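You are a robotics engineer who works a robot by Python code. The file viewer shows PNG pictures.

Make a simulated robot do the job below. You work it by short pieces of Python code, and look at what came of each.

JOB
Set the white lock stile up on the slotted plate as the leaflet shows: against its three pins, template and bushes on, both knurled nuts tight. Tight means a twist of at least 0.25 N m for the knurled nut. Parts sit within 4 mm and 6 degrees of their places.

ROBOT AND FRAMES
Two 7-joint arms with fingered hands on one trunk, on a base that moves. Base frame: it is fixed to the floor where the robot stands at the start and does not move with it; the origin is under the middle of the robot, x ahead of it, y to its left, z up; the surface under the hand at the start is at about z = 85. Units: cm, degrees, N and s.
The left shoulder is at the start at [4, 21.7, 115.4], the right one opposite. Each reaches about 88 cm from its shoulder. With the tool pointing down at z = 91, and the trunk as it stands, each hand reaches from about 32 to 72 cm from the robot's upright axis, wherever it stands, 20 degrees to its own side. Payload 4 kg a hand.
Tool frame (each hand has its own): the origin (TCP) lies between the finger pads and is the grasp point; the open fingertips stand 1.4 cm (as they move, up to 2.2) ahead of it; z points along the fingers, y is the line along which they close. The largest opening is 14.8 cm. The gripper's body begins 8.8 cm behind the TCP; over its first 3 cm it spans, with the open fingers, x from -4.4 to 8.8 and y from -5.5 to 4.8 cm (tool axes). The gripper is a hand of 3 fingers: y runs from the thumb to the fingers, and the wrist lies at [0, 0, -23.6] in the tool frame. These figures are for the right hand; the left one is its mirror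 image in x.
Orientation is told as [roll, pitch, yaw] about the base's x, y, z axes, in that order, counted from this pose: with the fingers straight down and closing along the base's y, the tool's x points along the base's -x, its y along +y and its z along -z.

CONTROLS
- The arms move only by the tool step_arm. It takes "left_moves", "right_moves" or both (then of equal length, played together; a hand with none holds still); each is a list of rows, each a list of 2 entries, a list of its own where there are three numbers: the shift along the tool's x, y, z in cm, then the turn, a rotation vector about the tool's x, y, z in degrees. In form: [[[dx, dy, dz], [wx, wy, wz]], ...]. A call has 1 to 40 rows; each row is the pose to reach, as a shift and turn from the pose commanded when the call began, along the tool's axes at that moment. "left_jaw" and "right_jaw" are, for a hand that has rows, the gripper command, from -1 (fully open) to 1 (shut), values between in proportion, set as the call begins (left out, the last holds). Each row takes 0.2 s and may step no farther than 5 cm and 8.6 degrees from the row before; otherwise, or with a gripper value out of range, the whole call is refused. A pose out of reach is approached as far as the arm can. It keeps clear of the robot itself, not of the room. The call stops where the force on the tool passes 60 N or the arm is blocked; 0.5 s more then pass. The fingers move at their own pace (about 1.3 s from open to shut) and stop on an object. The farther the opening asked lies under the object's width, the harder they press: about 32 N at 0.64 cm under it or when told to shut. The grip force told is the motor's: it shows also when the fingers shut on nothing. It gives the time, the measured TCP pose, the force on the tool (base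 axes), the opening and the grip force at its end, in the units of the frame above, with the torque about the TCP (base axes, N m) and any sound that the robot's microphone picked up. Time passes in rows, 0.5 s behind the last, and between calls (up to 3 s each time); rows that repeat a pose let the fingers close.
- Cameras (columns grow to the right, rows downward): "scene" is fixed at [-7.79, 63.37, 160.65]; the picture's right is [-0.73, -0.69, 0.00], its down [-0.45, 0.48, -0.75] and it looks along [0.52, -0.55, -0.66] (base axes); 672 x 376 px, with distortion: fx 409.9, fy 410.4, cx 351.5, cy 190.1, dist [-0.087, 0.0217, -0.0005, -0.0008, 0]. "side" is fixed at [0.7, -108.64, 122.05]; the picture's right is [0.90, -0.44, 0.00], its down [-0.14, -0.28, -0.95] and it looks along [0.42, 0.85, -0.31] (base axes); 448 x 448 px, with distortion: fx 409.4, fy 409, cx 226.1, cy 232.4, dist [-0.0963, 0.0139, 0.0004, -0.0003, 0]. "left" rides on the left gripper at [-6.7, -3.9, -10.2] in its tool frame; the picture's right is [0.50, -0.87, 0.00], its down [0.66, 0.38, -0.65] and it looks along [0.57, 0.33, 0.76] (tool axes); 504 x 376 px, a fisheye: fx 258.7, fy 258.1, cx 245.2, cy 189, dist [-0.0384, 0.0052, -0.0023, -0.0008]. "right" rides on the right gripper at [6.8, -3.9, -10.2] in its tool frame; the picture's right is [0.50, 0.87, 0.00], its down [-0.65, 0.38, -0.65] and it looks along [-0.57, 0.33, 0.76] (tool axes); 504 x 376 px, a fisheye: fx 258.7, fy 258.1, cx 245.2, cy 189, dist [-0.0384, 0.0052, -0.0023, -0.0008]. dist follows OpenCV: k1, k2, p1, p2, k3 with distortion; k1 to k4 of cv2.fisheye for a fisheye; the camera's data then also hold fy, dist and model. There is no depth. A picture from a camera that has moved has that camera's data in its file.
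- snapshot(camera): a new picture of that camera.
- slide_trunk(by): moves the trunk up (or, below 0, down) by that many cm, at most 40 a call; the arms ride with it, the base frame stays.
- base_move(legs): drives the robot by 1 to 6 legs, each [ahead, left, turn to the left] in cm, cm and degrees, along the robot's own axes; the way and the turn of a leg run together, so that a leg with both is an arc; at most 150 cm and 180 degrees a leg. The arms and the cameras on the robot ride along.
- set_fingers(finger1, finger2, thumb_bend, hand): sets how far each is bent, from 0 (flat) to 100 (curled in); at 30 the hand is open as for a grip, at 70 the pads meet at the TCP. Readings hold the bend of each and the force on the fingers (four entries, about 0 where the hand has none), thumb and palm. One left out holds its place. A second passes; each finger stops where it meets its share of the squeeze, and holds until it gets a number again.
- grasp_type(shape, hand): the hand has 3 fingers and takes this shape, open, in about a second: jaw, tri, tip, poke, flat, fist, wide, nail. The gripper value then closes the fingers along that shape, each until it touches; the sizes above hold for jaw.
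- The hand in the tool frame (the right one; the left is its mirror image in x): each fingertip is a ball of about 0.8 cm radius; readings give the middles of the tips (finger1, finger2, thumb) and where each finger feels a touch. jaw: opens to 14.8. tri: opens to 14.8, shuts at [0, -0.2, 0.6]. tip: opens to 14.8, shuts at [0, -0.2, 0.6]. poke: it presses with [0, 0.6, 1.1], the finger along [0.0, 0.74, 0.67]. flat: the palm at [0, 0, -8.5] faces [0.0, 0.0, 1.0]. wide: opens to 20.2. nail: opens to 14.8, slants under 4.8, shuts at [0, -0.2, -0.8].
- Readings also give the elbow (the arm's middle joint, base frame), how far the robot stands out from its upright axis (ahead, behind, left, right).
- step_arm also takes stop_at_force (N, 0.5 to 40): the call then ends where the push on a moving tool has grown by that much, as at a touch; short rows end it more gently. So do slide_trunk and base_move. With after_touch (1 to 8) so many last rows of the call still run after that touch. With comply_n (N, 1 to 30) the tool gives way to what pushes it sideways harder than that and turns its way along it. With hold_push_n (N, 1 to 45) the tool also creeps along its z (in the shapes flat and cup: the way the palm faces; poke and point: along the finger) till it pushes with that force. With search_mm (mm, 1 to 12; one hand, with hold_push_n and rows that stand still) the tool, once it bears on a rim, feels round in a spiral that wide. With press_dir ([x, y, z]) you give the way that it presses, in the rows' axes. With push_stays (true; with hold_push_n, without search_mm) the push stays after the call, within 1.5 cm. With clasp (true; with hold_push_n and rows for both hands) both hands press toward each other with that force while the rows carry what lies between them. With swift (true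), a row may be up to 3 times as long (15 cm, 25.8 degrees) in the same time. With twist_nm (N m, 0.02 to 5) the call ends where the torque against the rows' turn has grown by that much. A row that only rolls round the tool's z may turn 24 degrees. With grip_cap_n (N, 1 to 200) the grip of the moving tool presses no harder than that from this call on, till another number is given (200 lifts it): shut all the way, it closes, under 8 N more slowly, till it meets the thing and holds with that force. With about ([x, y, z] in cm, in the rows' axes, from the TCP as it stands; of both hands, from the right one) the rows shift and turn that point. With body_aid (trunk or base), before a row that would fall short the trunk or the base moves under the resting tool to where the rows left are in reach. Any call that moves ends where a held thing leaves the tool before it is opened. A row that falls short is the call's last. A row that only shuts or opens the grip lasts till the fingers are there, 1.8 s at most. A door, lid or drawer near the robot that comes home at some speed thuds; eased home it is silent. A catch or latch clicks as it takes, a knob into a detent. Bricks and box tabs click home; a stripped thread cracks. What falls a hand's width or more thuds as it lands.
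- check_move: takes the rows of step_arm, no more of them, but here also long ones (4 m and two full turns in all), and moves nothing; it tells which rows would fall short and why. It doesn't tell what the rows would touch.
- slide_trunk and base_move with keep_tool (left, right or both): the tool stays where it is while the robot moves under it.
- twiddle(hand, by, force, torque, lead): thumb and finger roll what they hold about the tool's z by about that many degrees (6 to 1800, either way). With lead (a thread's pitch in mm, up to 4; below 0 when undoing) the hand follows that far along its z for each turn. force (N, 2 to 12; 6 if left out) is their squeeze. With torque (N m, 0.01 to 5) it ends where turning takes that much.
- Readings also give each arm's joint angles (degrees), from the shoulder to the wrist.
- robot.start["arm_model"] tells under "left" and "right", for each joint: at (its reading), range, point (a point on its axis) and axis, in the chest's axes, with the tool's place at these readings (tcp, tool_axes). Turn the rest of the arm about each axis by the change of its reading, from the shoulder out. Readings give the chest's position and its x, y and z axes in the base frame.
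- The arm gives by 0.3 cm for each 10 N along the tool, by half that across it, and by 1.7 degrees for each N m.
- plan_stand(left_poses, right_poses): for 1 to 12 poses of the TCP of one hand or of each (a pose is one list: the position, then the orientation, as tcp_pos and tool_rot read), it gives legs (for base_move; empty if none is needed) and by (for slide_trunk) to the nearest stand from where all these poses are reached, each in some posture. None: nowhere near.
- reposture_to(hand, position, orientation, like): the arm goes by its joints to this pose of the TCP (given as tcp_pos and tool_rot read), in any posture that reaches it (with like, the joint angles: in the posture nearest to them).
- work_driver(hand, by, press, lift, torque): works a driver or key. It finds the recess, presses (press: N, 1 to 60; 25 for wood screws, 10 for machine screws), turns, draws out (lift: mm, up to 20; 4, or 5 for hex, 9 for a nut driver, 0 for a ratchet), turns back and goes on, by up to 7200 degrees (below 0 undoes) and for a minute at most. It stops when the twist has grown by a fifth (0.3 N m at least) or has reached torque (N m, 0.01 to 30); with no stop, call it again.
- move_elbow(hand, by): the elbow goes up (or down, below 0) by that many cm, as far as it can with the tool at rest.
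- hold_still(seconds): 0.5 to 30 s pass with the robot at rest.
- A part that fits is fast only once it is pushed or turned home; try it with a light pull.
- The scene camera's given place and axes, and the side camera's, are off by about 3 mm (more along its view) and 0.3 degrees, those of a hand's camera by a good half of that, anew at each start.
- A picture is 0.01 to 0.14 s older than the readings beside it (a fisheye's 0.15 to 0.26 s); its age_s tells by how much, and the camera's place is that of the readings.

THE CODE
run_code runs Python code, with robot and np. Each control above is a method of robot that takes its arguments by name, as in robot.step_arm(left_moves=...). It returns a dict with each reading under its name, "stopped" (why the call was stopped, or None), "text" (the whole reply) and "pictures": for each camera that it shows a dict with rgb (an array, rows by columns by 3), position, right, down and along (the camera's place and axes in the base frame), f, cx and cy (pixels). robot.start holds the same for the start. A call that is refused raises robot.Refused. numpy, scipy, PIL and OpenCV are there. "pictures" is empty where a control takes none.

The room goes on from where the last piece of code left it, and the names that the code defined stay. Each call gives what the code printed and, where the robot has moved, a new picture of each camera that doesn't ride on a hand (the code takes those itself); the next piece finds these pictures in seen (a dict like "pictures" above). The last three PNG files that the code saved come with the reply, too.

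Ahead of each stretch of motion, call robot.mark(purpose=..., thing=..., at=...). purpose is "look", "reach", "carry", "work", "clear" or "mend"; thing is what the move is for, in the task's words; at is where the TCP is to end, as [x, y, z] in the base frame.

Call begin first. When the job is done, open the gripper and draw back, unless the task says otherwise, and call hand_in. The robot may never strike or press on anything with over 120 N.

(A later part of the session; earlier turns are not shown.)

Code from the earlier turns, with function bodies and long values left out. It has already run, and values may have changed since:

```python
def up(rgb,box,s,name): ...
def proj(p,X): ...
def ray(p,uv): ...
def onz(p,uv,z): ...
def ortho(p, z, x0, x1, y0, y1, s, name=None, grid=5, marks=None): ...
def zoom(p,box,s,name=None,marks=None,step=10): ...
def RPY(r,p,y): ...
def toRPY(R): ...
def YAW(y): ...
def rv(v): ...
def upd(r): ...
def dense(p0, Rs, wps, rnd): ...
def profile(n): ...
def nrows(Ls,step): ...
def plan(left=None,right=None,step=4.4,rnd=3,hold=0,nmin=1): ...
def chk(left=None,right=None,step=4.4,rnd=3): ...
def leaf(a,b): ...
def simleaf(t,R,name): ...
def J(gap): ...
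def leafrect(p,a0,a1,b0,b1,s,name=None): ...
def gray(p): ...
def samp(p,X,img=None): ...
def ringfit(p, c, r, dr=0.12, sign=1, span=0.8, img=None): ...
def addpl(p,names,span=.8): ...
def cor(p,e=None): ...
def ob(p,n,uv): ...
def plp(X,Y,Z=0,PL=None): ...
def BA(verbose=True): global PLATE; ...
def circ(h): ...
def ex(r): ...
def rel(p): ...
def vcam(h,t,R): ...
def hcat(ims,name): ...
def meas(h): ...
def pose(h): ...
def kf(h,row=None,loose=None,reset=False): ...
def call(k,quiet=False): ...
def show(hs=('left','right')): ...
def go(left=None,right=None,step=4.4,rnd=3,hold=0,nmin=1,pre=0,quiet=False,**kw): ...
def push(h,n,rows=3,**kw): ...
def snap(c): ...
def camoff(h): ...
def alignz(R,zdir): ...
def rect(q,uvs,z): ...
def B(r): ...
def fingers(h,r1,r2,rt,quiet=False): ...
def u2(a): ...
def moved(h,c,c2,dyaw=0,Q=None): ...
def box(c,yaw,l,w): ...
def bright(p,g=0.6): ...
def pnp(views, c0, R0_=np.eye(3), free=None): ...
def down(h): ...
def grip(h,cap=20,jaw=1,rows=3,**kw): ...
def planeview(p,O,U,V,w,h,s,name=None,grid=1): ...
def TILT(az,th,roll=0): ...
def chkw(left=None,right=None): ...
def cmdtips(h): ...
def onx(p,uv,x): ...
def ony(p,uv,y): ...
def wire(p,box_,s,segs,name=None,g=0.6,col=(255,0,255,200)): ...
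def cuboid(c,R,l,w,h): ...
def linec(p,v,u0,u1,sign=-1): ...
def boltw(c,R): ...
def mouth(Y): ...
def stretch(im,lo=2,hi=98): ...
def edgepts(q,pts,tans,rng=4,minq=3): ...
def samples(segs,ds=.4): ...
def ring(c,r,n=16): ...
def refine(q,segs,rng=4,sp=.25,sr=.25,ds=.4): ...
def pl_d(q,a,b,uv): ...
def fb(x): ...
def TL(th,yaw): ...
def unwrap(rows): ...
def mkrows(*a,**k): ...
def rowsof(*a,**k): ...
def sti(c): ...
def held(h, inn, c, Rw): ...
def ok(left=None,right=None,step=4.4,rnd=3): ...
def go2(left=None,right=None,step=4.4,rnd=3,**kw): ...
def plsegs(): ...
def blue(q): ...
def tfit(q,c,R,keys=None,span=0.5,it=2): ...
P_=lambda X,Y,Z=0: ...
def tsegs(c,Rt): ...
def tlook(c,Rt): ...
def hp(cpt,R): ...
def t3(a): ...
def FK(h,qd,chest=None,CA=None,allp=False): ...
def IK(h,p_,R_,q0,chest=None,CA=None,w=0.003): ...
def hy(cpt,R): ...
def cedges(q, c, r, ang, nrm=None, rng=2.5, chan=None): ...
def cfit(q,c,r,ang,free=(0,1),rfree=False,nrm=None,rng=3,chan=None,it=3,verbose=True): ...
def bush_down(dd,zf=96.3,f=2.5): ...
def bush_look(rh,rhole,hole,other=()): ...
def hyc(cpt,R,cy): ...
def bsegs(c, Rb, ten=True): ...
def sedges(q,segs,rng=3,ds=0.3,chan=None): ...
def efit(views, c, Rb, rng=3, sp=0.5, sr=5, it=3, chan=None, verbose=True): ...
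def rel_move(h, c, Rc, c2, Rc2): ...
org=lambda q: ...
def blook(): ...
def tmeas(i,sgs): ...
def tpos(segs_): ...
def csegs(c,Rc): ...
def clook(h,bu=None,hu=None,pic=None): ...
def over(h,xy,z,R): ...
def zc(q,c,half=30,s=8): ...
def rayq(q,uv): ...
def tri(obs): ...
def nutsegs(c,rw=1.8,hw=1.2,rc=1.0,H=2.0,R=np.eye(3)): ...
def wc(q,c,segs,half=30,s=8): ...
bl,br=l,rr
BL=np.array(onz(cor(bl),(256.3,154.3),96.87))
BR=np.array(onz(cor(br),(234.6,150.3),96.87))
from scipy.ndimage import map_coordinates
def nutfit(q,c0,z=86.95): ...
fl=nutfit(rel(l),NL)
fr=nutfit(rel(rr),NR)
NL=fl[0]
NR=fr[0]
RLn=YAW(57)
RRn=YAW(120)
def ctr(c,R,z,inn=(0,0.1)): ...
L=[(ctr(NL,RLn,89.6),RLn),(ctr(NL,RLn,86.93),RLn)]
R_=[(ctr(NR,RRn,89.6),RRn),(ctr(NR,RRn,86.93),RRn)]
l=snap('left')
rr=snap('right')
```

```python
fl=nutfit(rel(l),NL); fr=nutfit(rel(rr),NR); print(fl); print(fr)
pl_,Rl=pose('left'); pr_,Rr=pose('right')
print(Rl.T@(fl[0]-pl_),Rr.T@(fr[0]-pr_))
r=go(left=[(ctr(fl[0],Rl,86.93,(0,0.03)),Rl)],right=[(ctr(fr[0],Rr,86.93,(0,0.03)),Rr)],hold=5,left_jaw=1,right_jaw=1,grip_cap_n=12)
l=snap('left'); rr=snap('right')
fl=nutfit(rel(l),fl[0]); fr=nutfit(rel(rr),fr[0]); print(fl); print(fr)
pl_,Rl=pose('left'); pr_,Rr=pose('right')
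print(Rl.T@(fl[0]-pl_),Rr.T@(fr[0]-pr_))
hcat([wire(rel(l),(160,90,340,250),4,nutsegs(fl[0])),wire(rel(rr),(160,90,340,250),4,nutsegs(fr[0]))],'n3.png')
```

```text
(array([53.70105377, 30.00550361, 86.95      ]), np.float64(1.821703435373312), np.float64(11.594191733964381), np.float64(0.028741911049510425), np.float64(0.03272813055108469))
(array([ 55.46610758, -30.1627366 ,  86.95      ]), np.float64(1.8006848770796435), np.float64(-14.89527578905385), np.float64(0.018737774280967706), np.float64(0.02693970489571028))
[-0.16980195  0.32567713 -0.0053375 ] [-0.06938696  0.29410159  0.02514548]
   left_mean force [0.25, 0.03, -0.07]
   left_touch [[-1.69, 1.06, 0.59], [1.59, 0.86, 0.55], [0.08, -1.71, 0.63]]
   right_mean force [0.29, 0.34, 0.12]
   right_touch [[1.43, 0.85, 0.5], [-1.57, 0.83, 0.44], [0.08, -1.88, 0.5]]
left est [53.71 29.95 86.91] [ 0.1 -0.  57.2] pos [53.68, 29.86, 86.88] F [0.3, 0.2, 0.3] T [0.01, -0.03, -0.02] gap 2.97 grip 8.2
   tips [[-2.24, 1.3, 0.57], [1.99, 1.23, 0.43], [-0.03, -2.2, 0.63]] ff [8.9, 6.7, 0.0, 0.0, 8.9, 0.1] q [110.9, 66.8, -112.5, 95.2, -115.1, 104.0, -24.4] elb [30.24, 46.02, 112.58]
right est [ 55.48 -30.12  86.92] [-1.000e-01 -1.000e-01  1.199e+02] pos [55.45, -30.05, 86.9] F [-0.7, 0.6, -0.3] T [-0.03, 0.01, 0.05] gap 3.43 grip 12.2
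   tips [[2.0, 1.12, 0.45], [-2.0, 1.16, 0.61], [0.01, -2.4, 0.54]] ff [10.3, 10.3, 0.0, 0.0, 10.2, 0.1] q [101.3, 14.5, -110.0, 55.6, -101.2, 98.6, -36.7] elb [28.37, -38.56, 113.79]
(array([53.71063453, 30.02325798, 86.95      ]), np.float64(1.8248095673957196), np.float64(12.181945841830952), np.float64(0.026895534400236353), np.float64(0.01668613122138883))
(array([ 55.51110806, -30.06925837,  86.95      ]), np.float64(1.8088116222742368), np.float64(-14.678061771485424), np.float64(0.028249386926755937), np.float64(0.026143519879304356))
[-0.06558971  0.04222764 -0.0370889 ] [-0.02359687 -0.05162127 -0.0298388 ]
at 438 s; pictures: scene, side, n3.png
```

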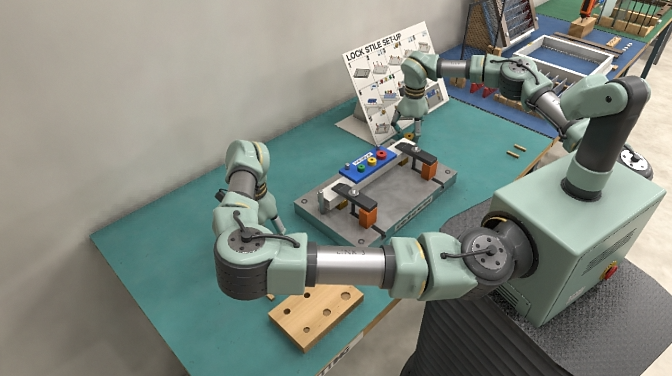

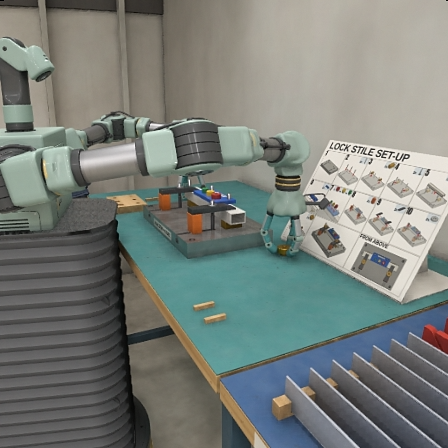

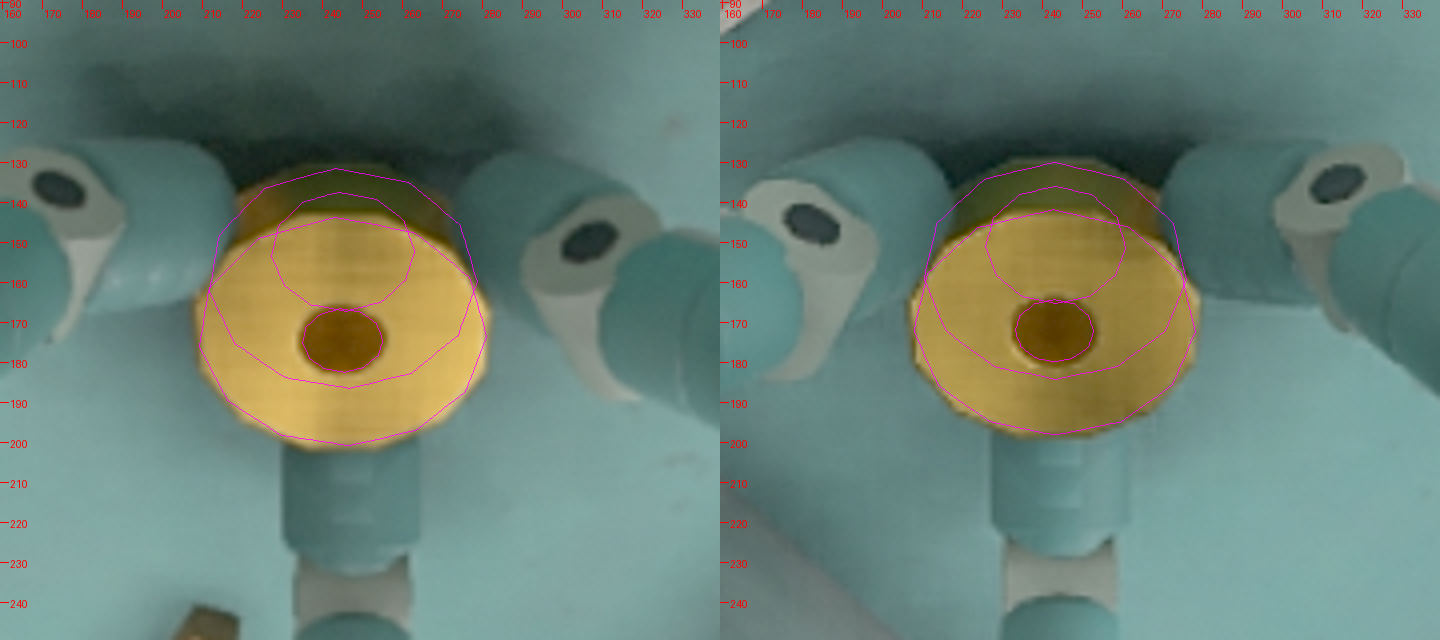

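```python
NI={'left':Rl.T@(fl[0]-pl_),'right':Rr.T@(fr[0]-pr_)}
robot.mark(purpose='carry',thing='knurled nuts',at=[42.82,9.83,98.8])
RLb=YAW(45); RRb=YAW(150)
L=[(pl_+[0,0,3.0],Rl),(np.array([52.5,27.0,97.0]),YAW(54)),(np.array([48.0,19.5,101.0]),YAW(49)),(ctr((42.82,9.83),RLb,100.6,NI['left'])+[0.6,1.2,0],RLb),(ctr((42.82,9.83),RLb,99.4,NI['left']),RLb)]
R_=[(pr_+[0,0,3.0],Rr),(np.array([53.8,-28.6,97.0]),YAW(128)),(np.array([48.5,-22.0,101.0]),YAW(141)),(ctr((42.75,-14.95),RRb,100.6,NI['right'])+[0.8,-1.0,0],RRb),(ctr((42.75,-14.95),RRb,99.4,NI['right']),RRb)]
r=go2(left=L,right=R_,step=3.6,hold=1)
l=snap('left'); rr=snap('right')
hcat([wire(rel(l),(170,80,330,240),5,ring(np.r_[BL[:2],95.65],1.22,24)),wire(rel(rr),(165,80,325,240),5,ring(np.r_[BR[:2],95.65],1.22,24))],'n4.png')
```

```text
left_touch [[-1.72, 1.01, 0.64], [1.49, 0.96, 0.55], [-0.02, -1.73, 0.67]]
   right_touch [[1.43, 0.85, 0.55], [-1.57, 0.8, 0.49], [0.04, -1.95, 0.48]]
left est [42.76  9.76 99.48] [-0.1  0.1 45.1] pos [42.73, 9.76, 99.52] F [0.4, 0.4, -0.8] T [-0.03, 0.0, 0.0] gap 2.91 grip 11.8
   tips [[-2.24, 1.3, 0.57], [1.99, 1.23, 0.43], [-0.03, -2.2, 0.63]] ff [12.0, 10.4, 0.0, 0.0, 12.2, 0.0] q [120.3, 47.6, -99.0, 115.3, -104.1, 114.5, -1.4] elb [35.23, 37.01, 120.42]
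right est [ 42.63 -14.77  99.52] [1.000e-01 0.000e+00 1.501e+02] pos [42.59, -14.68, 99.57] F [0.3, -0.9, -0.7] T [0.02, -0.04, -0.02] gap 3.43 grip 11.7
   tips [[2.0, 1.12, 0.45], [-2.0, 1.16, 0.61], [0.01, -2.4, 0.54]] ff [10.0, 10.2, 0.0, 0.0, 10.1, 0.1] q [117.8, 13.6, -100.8, 90.5, -96.1, 104.5, -34.1] elb [25.37, -37.18, 123.83]
at 440 s; pictures: scene, side, n4.png
```

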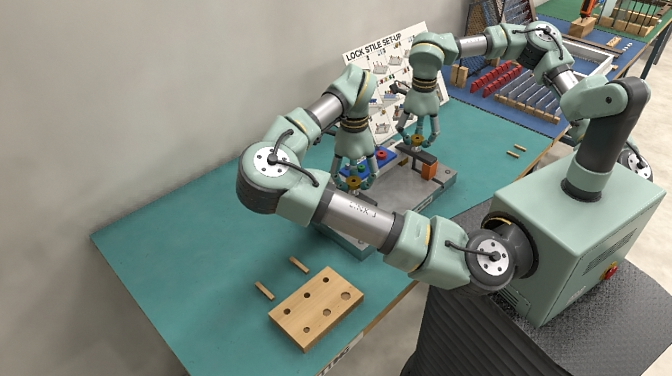

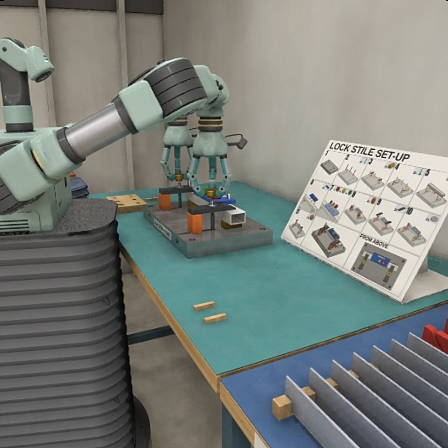

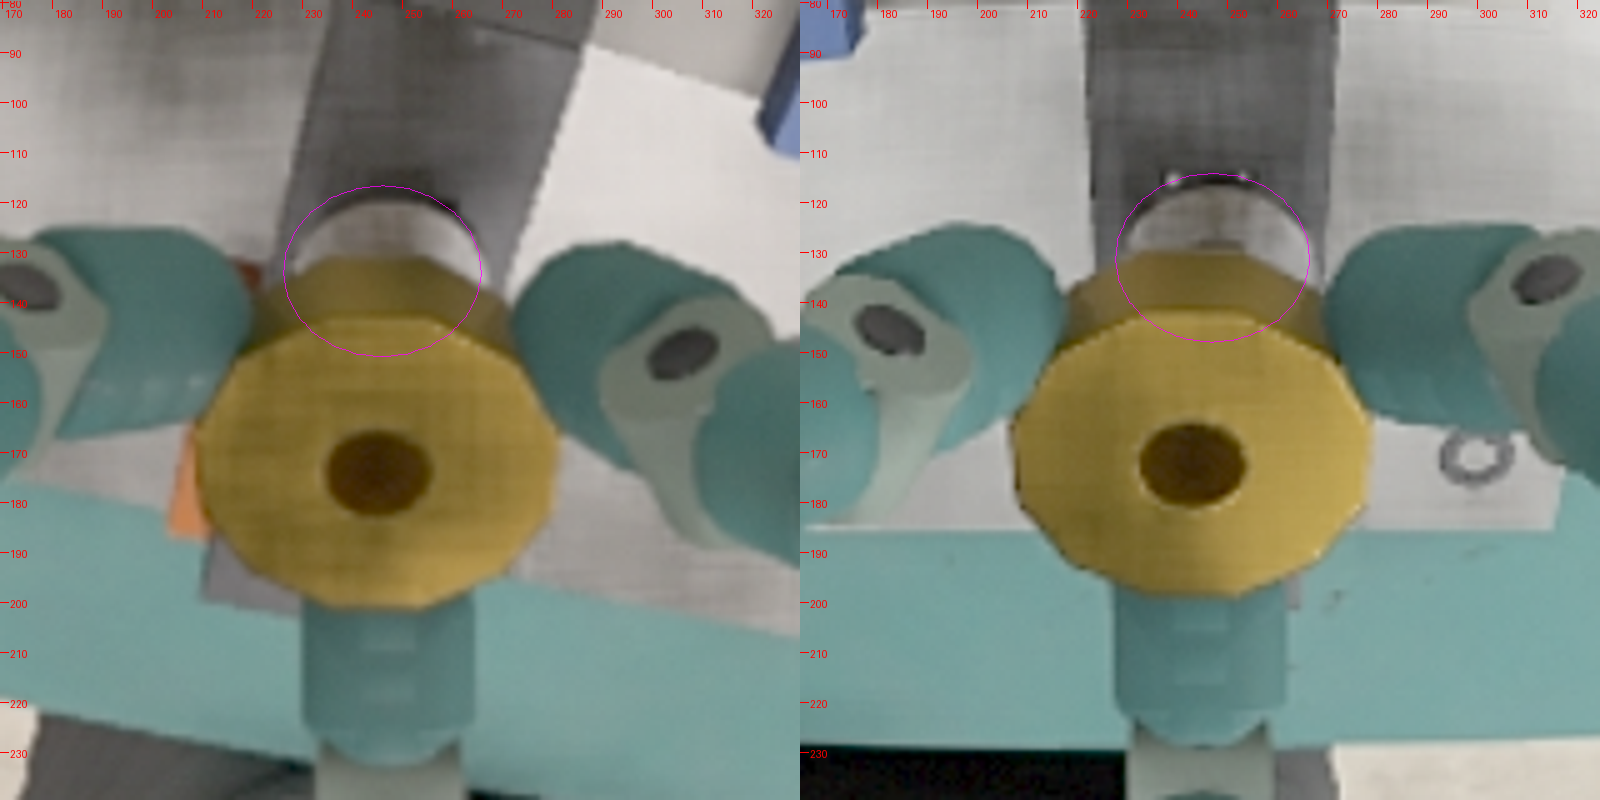

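```python
def arcfit(q,c0,z,r0,angs,rfree=False,sign=-1,rng=0.3):
    im=q['rgb'].astype(float).mean(2); c=np.array(c0[:2],float); r_=r0
    for it in range(4):
        ths=np.radians(angs); rs=np.linspace(r_-rng,r_+rng,31); P=[]
        for t in ths:
            X=np.c_[c[0]+rs*np.cos(t),c[1]+rs*np.sin(t),np.full_like(rs,z)]
            uv=np.array(proj(q,X)); v=map_coordinates(im,[uv[:,1],uv[:,0]],order=1)
            g=sign*np.gradient(v); k=np.argmax(g); w=np.clip(g[max(k-4,0):k+5],0,None)**2+1e-9
            P.append((w*rs[max(k-4,0):k+5]).sum()/w.sum())
        P=np.array(P)-r_; M=np.c_[np.cos(ths),np.sin(ths)]
        if rfree: M=np.c_[M,np.ones_like(ths)]
        x=np.linalg.lstsq(M,P,rcond=None)[0]; c+=x[:2]
        if rfree: r_+=x[2]
        rng=max(rng*0.7,0.15)
    return np.round(c,3),round(r_,3),round(float(np.std(P-M@x)),3)
def offs(l,rr):
    out={}
    for h,q,ref,B,az in (('left',l,bl,BL,15),('right',rr,br,BR,0)):
        if q is None: continue
        w0,rw,e0=arcfit(cor(ref),B,95.65,1.24,az+np.r_[np.arange(-125,126,5)],True)
        wa,_,e1=arcfit(cor(ref),w0,95.65,rw,az+np.arange(-65,66,4))
        p,R=pose(h)
        w1,_,e2=arcfit(rel(q),wa+[-0.12,0],95.65,rw,az+np.arange(-65,66,4))
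        n=nutfit(rel(q),p,z=p[2]-NI[h][2])
        bolt=w1+(B[:2]-wa)
        print(h,'ref washer',w0,rw,e0,'arc',wa,'bolt-washer',np.round(B[:2]-w0,2),'now',w1,e2,'nut',np.round(n[0],2),round(n[1],3),round(n[4],3),'in tool',np.round(R.T@(n[0]-p),2),'-> shift',np.round(bolt-n[0][:2],2),'washer-nut',np.round(w1+(w0-wa)-n[0][:2],2))
        out[h]=(bolt-n[0][:2],w1+(w0-wa)-n[0][:2])
    return out
o=offs(l,rr)
```

```text
left ref washer [42.913  9.744] 1.238 0.013 arc [42.912  9.756] bolt-washer [0.03 0.08] now [42.739  9.674] 0.018 nut [42.77  9.9  99.48] 1.878 0.124 in tool [-0.11  0.09 -0.  ] -> shift [ 0.01 -0.16] washer-nut [-0.03 -0.24]
right ref washer [ 42.752 -14.958] 1.241 0.015 arc [ 42.749 -14.952] bolt-washer [0.15 0.01] now [ 42.684 -14.996] 0.018 nut [ 42.64 -14.73  99.52] 1.828 0.078 in tool [-0.01 -0.04 -0.  ] -> shift [ 0.19 -0.26] washer-nut [ 0.04 -0.27]
at 440 s; pictures: none, as the robot has not moved
```

```python
REF={'left':dict(wa=np.array([42.912,9.756]),w0=np.array([42.913,9.744]),rw=1.238,db=np.array([0.02,0.05]),az=15),
     'right':dict(wa=np.array([42.749,-14.952]),w0=np.array([42.752,-14.958]),rw=1.241,db=np.array([0.07,0.0]),az=0)}
def offs2(h,q,g=None,a=60):
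    F=REF[h]; p,R=pose(h)
    w1,_,e2=arcfit(rel(q),F.get('last',F['wa']-[0.12,0.05]),95.65,F['rw'],F['az']+np.arange(-a,a+1,4)); F['last']=w1
    n=p+R@NI[h]; bolt=w1+F['w0']-F['wa']+F['db']
    print(h,'washer',w1,e2,'nut',np.round(n,2),'shift',np.round(bolt-n[:2],2)); return bolt-n[:2]
sl=offs2('left',l); sr=offs2('right',rr)
pl_,Rl=pose('left'); pr_,Rr=pose('right')
r=go(left=[(np.r_[pl_[:2]+sl,99.25],Rl),(np.r_[pl_[:2]+sl,99.02],Rl)],right=[(np.r_[pr_[:2]+sr,99.25],Rr),(np.r_[pr_[:2]+sr,99.02],Rr)],rnd=0,stop_at_force=3)
l=snap('left'); rr=snap('right')
sl=offs2('left',l,a=52); sr=offs2('right',rr,a=52)
hcat([wire(rel(l),(190,100,300,210),7,ring(np.r_[REF['left']['last'],95.65],1.24,24)),wire(rel(rr),(190,100,300,210),7,ring(np.r_[REF['right']['last'],95.65],1.24,24))],'n5.png')
```

```text
left washer [42.742  9.674] 0.017 nut [42.77  9.83 99.51] shift [-0.01 -0.12]
right washer [ 42.686 -14.996] 0.019 nut [ 42.64 -14.71  99.55] shift [ 0.12 -0.29]
   left_touch [[-1.7, 0.99, 0.55], [1.48, 0.99, 0.66], [-0.04, -1.72, 0.69]]
   right_touch [[1.46, 0.91, 0.5], [-1.58, 0.94, 0.56], [0.01, -1.96, 0.52]]
left est [42.76  9.66 99.02] [-0.1  0.1 45. ] pos [42.78, 9.69, 99.02] F [0.2, -0.2, -0.7] T [-0.02, -0.01, 0.02] gap 2.91 grip 11.8
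   tips [[-2.24, 1.3, 0.57], [1.99, 1.23, 0.43], [-0.03, -2.2, 0.63]] ff [12.0, 10.2, 0.0, 0.1, 12.1, 0.0] q [119.6, 47.6, -99.0, 115.7, -104.3, 113.9, -0.8] elb [35.36, 36.79, 120.27]
right est [ 42.78 -15.09  98.94] [  0.   -0.  150.1] pos [42.82, -15.14, 98.84] F [0.1, -0.3, -0.7] T [-0.01, -0.03, -0.02] gap 3.43 grip 11.8
   tips [[2.0, 1.12, 0.45], [-2.0, 1.16, 0.61], [0.01, -2.4, 0.54]] ff [10.2, 10.1, 0.0, 0.0, 10.1, 0.1] q [117.3, 13.9, -101.1, 90.5, -96.4, 104.0, -34.1] elb [25.16, -37.5, 123.39]
left washer [42.84   9.683] 0.017 nut [42.78  9.73 99.06] shift [ 0.08 -0.01]
right washer [ 42.878 -15.105] 0.011 nut [ 42.79 -15.04  98.97] shift [ 0.16 -0.07]
at 441 s; pictures: scene, side, n5.png
```

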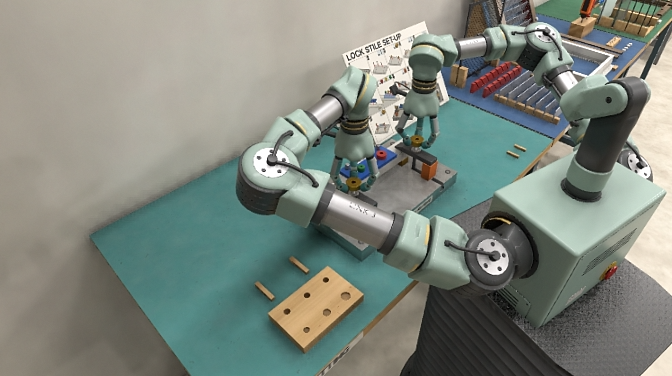

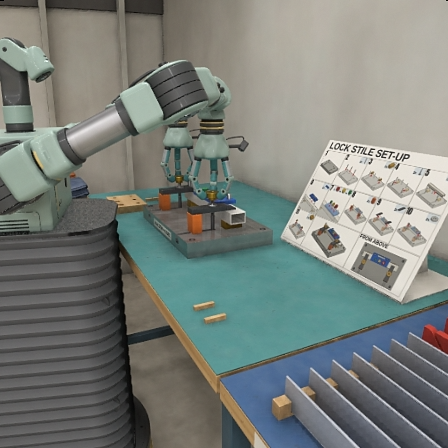

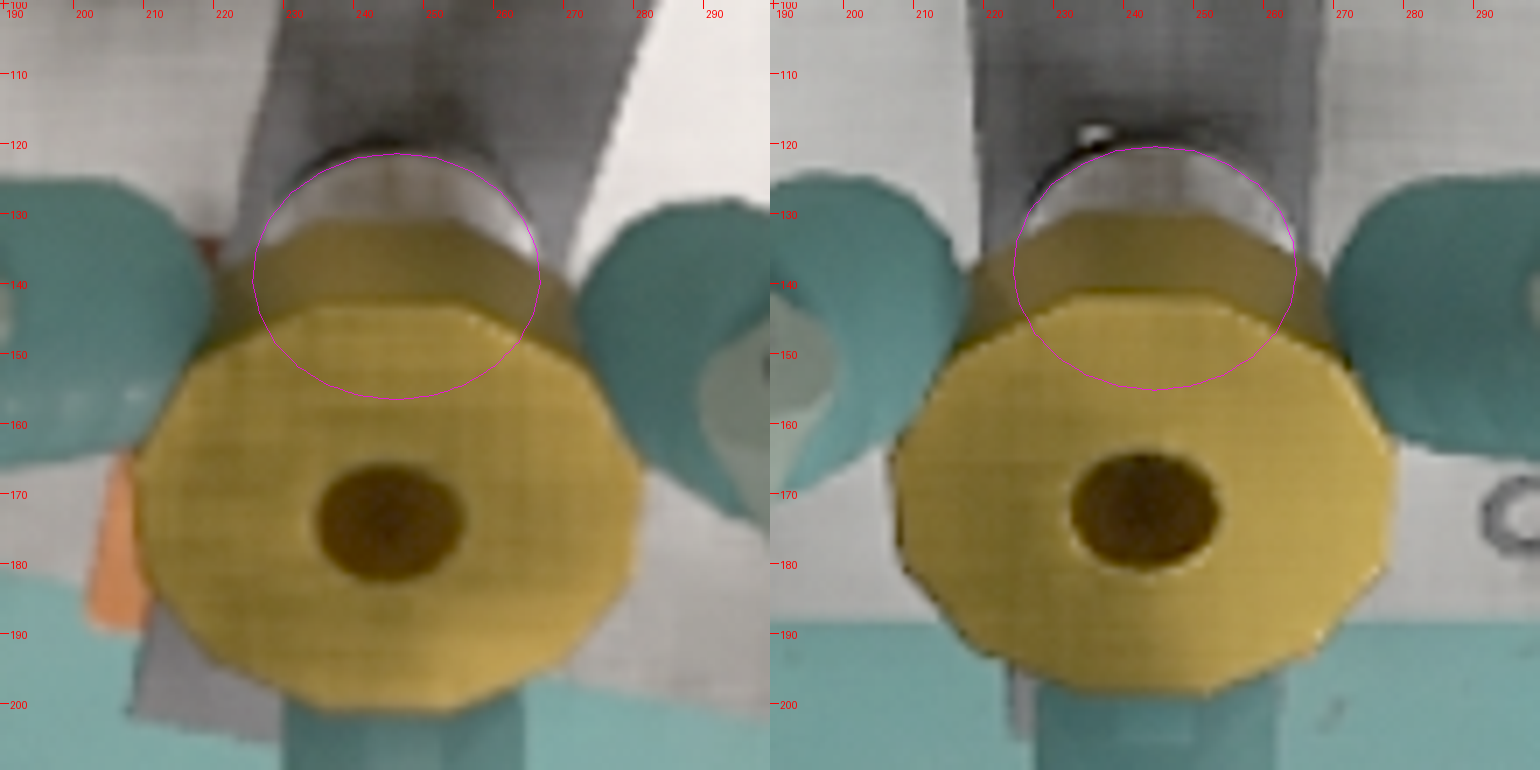

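```python
from scipy.optimize import least_squares
from scipy.ndimage import gaussian_filter
def shifted(q,d,yaw=0):
    q2=dict(q); q2['position']=np.array(q['position'],float)+d; return q2
def register(ref,cur,feats,x0=(0,0,0),verbose=True):
    A_=gaussian_filter(ref['rgb'].astype(float),(0.7,0.7,0)); B_=gaussian_filter(cur['rgb'].astype(float),(0.7,0.7,0))
    PT=[]
    for uv,z,hw in feats:
        c=np.array(onz(ref,uv,z)); g=np.linspace(-hw,hw,17); X=np.array([[c[0]+a,c[1]+b,z] for a in g for b in g])
        u=np.array(proj(ref,X)); v=np.stack([map_coordinates(A_[...,k],[u[:,1],u[:,0]],order=1) for k in range(3)],1)
        v=v-v.mean(0); PT.append((X,v/np.linalg.norm(v)))
    def res(x,sel=None):
        q=shifted(cur,x); o=[]
        for i,(X,v) in enumerate(PT):
            if sel is not None and i!=sel: continue
            u=np.array(proj(q,X)); w=np.stack([map_coordinates(B_[...,k],[u[:,1],u[:,0]],order=1,mode='nearest') for k in range(3)],1)
            w=w-w.mean(0); o.append((w/np.linalg.norm(w)-v).ravel())
        return np.concatenate(o)
    s=least_squares(lambda y:res(y-10),np.array(x0,float)+10,diff_step=0.002); x=s.x-10
    if verbose:
        for i in range(len(PT)):
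            si=least_squares(lambda y:res(x+np.r_[y-10,0],i),np.zeros(2)+10,diff_step=0.002)
            print('   ',feats[i][0],np.round(si.x-10,2),round(float(np.linalg.norm(si.fun)),2))
    return x
FL=[((175,37),96.35,0.8),((406,62),96.35,0.8),((407,117),96.3,0.9),((441,137),96.3,0.9),((447,92),94.85,1.5),((300,94),95.35,0.5),((247,83),95.35,0.5),((193,66),93.85,0.7),((76,143),87.5,1.2),((256.7,128),95.65,0.4),((300,207),88.85,1.0)]
FR=[((108,25),96.35,0.8),((87,78),96.3,0.9),((45,92),96.3,0.9),((50,42),94.85,1.5),((208,84),95.35,0.5),((260,83),95.35,0.5),((162,92),94.85,0.6),((235.3,126),95.65,0.4),((309,188),88.85,1.0),((170,190),88.85,0.9)]
def offs3(h,q,F=None,verbose=False):
    ref,B=(cor(bl),BL) if h=='left' else (cor(br),BR)
    F=F or (FL if h=='left' else FR)
    d=register(ref,rel(q),F,verbose=verbose); p,R=pose(h); n=p+d+R@NI[h]
    bolt=REF[h]['w0']+REF[h]['db']
    print(h,'d',np.round(d,2),'nut top',np.round(n,2),'bolt',np.round(bolt,2),'shift',np.round(bolt-n[:2],2)); return bolt-n[:2],n
sl,nl_=offs3('left',l,verbose=True); sr,nr_=offs3('right',rr,verbose=True)
```

```text
(175, 37) [ 0.   -0.03] 0.14
    (406, 62) [-0.   -0.01] 0.06
    (407, 117) [ 0.01 -0.  ] 0.15
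    (441, 137) [0.01 0.  ] 0.14
    (447, 92) [-0.   -0.01] 0.12
    (300, 94) [ 0.03 -0.01] 0.09
    (247, 83) [0.06 0.04] 0.47
    (193, 66) [-0.01 -0.04] 0.3
    (76, 143) [-0.01 -0.03] 0.36
    (256.7, 128) [-0.05  0.14] 0.27
    (300, 207) [0.01 0.01] 0.38
left d [0.15 0.13 0.18] nut top [42.92  9.86 99.24] bolt [42.93  9.79] shift [ 0.01 -0.07]
    (108, 25) [-0.    0.02] 0.08
    (87, 78) [-0.01  0.  ] 0.06
    (45, 92) [-0.01  0.  ] 0.07
    (50, 42) [-0.    0.01] 0.09
    (208, 84) [ 0.01 -0.01] 0.16
    (260, 83) [-0.   -0.01] 0.09
    (162, 92) [ 0.   -0.02] 0.15
    (235.3, 126) [-0.03 -0.04] 0.32
    (309, 188) [ 0.01 -0.02] 0.16
    (170, 190) [0.03 2.23] 0.24
right d [-0.03  0.16  0.16] nut top [ 42.75 -14.87  99.13] bolt [ 42.82 -14.96] shift [ 0.07 -0.08]
at 441 s; pictures: none, as the robot has not moved
```

```python
pl_,Rl=pose('left'); pr_,Rr=pose('right')
sl=np.array([0.03,-0.06]); sr=np.array([0.09,-0.08])
r=go(left=[(np.r_[pl_[:2]+sl,pl_[2]-0.12],Rl),(np.r_[pl_[:2]+sl,pl_[2]-1.0],Rl)],right=[(np.r_[pr_[:2]+sr,pr_[2]-0.1],Rr),(np.r_[pr_[:2]+sr,pr_[2]-0.92],Rr)],step=0.16,rnd=0,stop_at_force=3)
l=snap('left'); rr=snap('right')
sl,nl_=offs3('left',l); sr,nr_=offs3('right',rr,FR[:-1])
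sd=snap('side')
hcat([zoom(l,(190,100,300,210),6),zoom(rr,(190,100,300,210),6),zoom(sd,(165,165,235,225),10)],'n6.png')
```

```text
STOPPED stopped in row 8 (left hand): the force on the tool changed by as much as was asked; the commanded pose now li
   left_touch [[-1.65, 1.1, 0.56], [1.49, 0.98, 0.63], [-0.07, -1.75, 0.62]]
   right_touch [[1.48, 0.96, 0.59], [-1.58, 0.95, 0.57], [0.03, -1.92, 0.53]]
left est [42.73  9.62 98.31] [-0.1  0.1 45. ] pos [42.62, 9.62, 98.31] F [0.0, 0.4, 0.7] T [0.07, 0.02, -0.01] gap 2.89 grip 12.5
   tips [[-2.24, 1.3, 0.57], [2.0, 1.23, 0.65], [-0.03, -2.2, 0.63]] ff [12.8, 10.4, 0.0, 0.0, 12.1, 0.1] q [118.6, 47.7, -99.1, 116.3, -104.8, 113.1, 0.0] elb [35.6, 36.68, 119.6]
right est [ 42.86 -15.21  98.02] [ 1.000e-01 -1.000e-01  1.501e+02] pos [42.84, -15.27, 98.02] F [0.0, 0.3, -1.2] T [0.01, 0.04, 0.01] gap 3.48 grip 12.2
   tips [[2.02, 1.05, 0.5], [-2.0, 1.1, 0.48], [-0.02, -2.51, 0.56]] ff [9.6, 10.6, 0.1, 0.0, 11.0, 0.1] q [116.4, 14.2, -101.4, 90.8, -96.8, 103.3, -33.9] elb [25.75, -37.36, 122.71]
left d [ 0.17  0.09 -0.04] nut top [42.92  9.78 98.31] bolt [42.93  9.79] shift [0.01 0.01]
right d [0.09 0.03 0.12] nut top [ 42.96 -15.12  98.17] bolt [ 42.82 -14.96] shift [-0.13  0.17]
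at 443 s; pictures: scene, side
```

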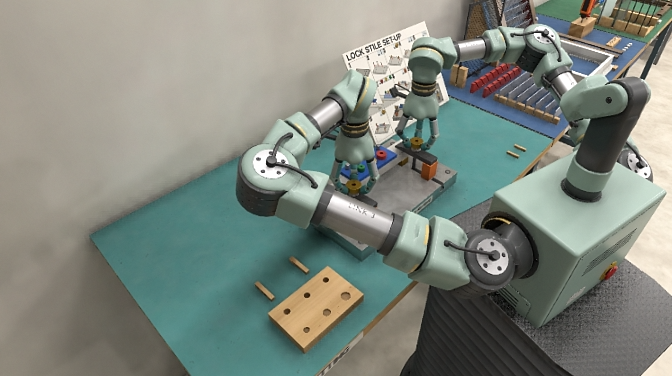

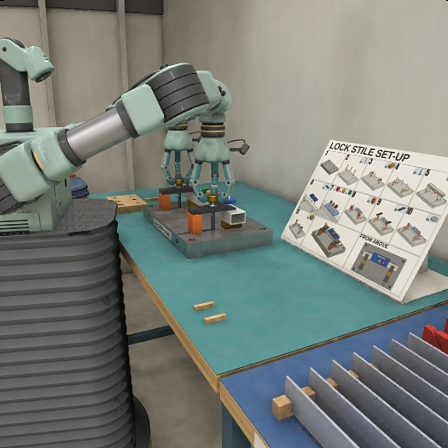

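```python
zoom(sd,(165,165,235,225),14,'s1.png')
hcat([zoom(l,(190,100,300,210),7),zoom(rr,(190,100,300,210),7)],'s2.png')
zoom(l,(420,150,504,260),9,'s3.png')
import os,time; print(os.listdir('.')[:5], os.path.getmtime('s2.png'), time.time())
```

```text
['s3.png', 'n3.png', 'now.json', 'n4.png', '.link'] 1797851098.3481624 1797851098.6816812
at 443 s; pictures: s1.png, s2.png, s3.png
```

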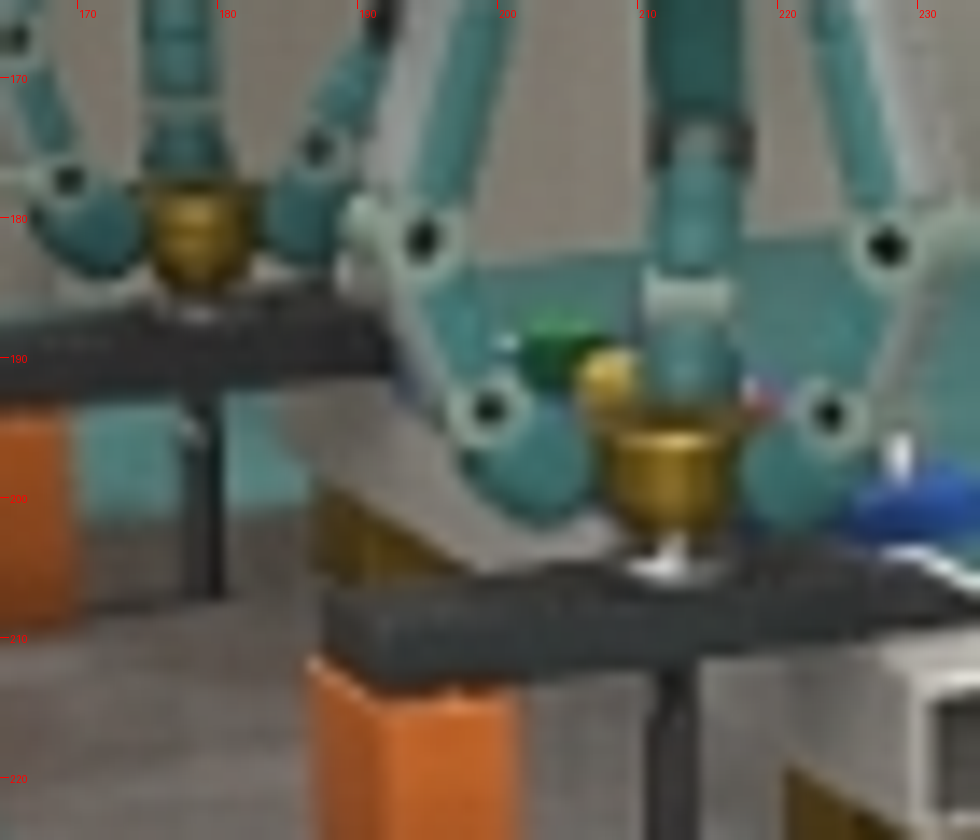

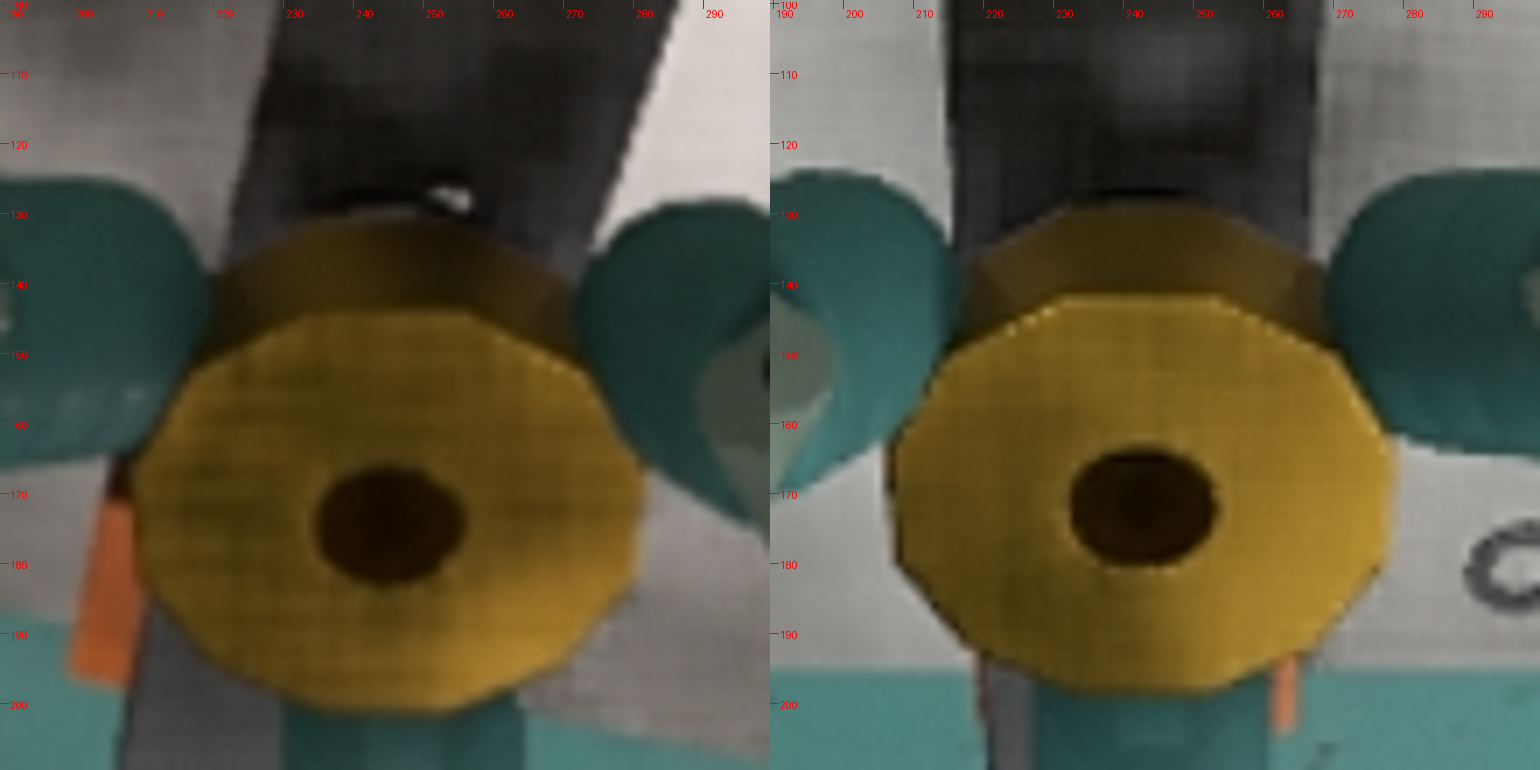

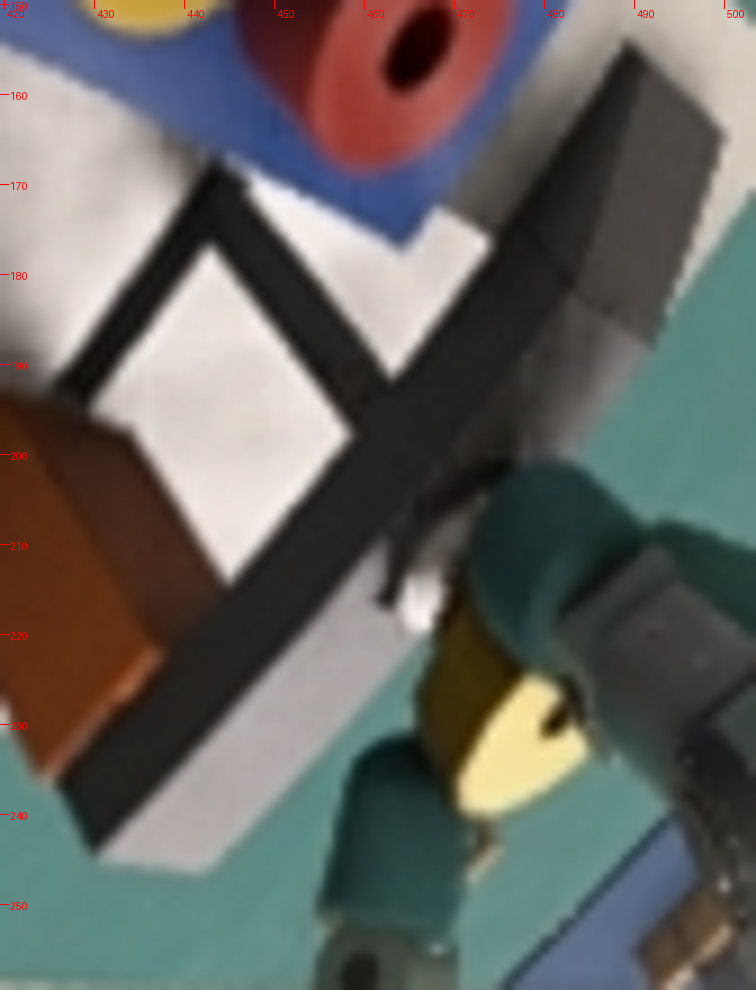

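```python
robot.mark(purpose='work',thing='knurled nuts',at=[42.75,9.65,97.65])
pl_,Rl=pose('left'); pr_,Rr=pose('right')
r=go(left=[(pl_+[0.0,0.03,0],Rl)],right=[(pr_+[-0.1,0.14,0],Rr)],hold=5,hold_push_n=3)
print(r['text'][:600])
l=snap('left'); rr=snap('right')
sl,nl_=offs3('left',l); sr,nr_=offs3('right',rr,FR[:-1])
```

```text
left_mean force [-0.21, 0.15, 1.5]
   left_touch [[-1.73, 0.98, 0.55], [1.56, 0.89, 0.52], [0.02, -1.77, 0.61]]
   right_mean force [0.51, 0.06, 2.46]
   right_touch [[1.49, 0.89, 0.43], [-1.56, 0.9, 0.52], [-0.09, -1.89, 0.52]]
left est [42.73  9.66 98.18] [-0.1  0.  45. ] pos [42.73, 9.7, 98.18] F [-0.3, 0.7, 1.2] T [0.04, -0.06, -0.03] gap 2.94 grip 12.2
   tips [[-2.24, 1.3, 0.57], [2.02, 1.14, 0.49], [-0.03, -2.2, 0.63]] ff [13.3, 11.5, 0.0, 0.0, 13.7, 0.0] q [118.6, 47.9, -99.1, 116.4, -104.9, 113.0, 0.0] elb [35.48, 36.84, 119.67]
right est [ 42.78 -15.06  98.13] [  0.   -0.  150.1] pos [42.82, -15.05, 98.13] F [-0.3, -1.1, 1.6] T [0.01, 0.01, 0.03] gap 3.49 grip 11.9
   tips [[2.02, 1.05, 0.5], [-2.0, 1.1, 0.48], [-0.02, -2.51, 0.56]] ff [10.1, 10.7, 0.0, 0.0, 11.1, 0.0] q [116.4, 14.1, -101.3, 91.1, -96.9, 103.2, -33.4] elb [25.54, -37.32, 122.68]
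t: 445.0
left_tcp_pos: [42.73, 9.7, 98.18]
left_tool_rot: [-0.1, -0.1, 45.0]
left_ft_force: [-0.3, 0.7, 1.2]
left_mean force: [-0.21, 0.15, 1.5]
left_wrist_torque: [0.04, -0.06, -0.03]
left_finger_gap: 2.94
left_grip_force: 12.2
left_shape: tip
left_bend: [61.0, 62.0, 63.0]
left_finger forces: [13.3, 11.5, 0.0, 0.0, 13.7, 0.0]
left_fingertips: [[-2.24, 1.3, 0.57], [2.02, 1.14, 0.49], [-0.03, -2.2, 0.63]]
left_touch: [[-1.73, 0.98, 0.55], [1.56, 0.89, 0.52], [0.02, -1.77, 0.61]]
left_joint angles: [118.6, 47.9, -99.1, 116.4, -104.9, 113.0, 0.0]
left_elbow: [35.48, 36.84, 119.67]
right_tcp_pos: 
left d [0.24 0.1  0.07] nut top [42.99  9.84 98.29] bolt [42.93  9.79] shift [-0.06 -0.05]
right d [ 0.06 -0.   -0.05] nut top [ 42.85 -15.01  98.11] bolt [ 42.82 -14.96] shift [-0.03  0.05]
at 445 s; pictures: scene, side
```

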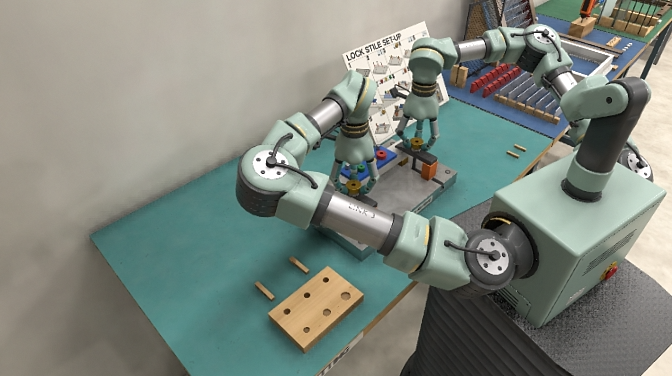

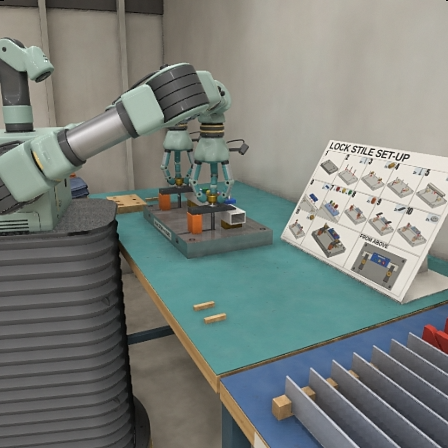

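```python
robot.mark(purpose='work',thing='left knurled nut',at=[42.73,9.66,97.65])
r=robot.twiddle(hand='left',by=720,force=6,torque=0.35,lead=1.5)
print(r['text'])
upd(r); kf('left',reset=True)
l=snap('left'); sd=snap('side')
zoom(l,(130,60,370,280),4,'t1.png')
zoom(sd,(165,165,235,225),12,'t2.png')
```

```text
t: 493.2
left_tcp_pos: [42.72, 9.81, 97.88]
left_tool_rot: [-0.5, -0.1, 45.5]
left_ft_force: [-0.2, -0.1, -0.2]
left_mean force: [-0.15, -0.02, 0.43]
left_wrist_torque: [-0.01, 0.0, 0.04]
left_finger_gap: 4.13
left_grip_force: 0.0
left_shape: tip
left_bend: [59.0, 59.0, 58.0]
left_finger forces: [0.1, 0.0, 0.0, 0.0, 0.1, 0.0]
left_fingertips: [[-2.41, 1.55, 0.72], [2.44, 1.38, 0.6], [-0.05, -2.77, 0.55]]
left_joint angles: [111.5, 48.6, -90.0, 117.0, -111.6, 120.5, -1.5]
left_elbow: [36.79, 37.09, 116.67]
right_tcp_pos: [42.82, -15.04, 98.14]
right_tool_rot: [0.1, 0.0, 150.1]
right_ft_force: [0.1, 1.4, 1.5]
right_mean force: [0.28, 0.07, 1.63]
right_wrist_torque: [0.02, -0.03, -0.04]
right_finger_gap: 3.43
right_grip_force: 11.9
right_shape: tip
right_bend: [62.0, 62.0, 60.0]
right_finger forces: [9.9, 10.4, 0.1, 0.0, 11.0, 0.1]
right_fingertips: [[1.95, 1.2, 0.51], [-1.94, 1.12, 0.52], [0.0, -2.42, 0.5]]
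right_touch: [[1.52, 0.98, 0.46], [-1.57, 0.87, 0.5], [-0.01, -1.96, 0.52]]
right_joint angles: [116.4, 14.1, -101.3, 91.1, -96.9, 103.2, -33.4]
right_elbow: [25.54, -37.32, 122.68]
trunk travel left (down, up): [-24.2, 26.3]
robot x, y, heading: [-2.84, -1.19, -14.4]
stands out: [58.1, 27.6, 53.6, 34.1]
chest position: [-2.39, -1.54, 107.22]
chest axes: [[0.9681, -0.2507, -0.0044], [0.2507, 0.9681, -0.0011], [0.0045, -0.0001, 1.0]]
fingers rolled: 720.0
strokes: 6
at 493 s; pictures: scene, side, t1.png, t2.png
```

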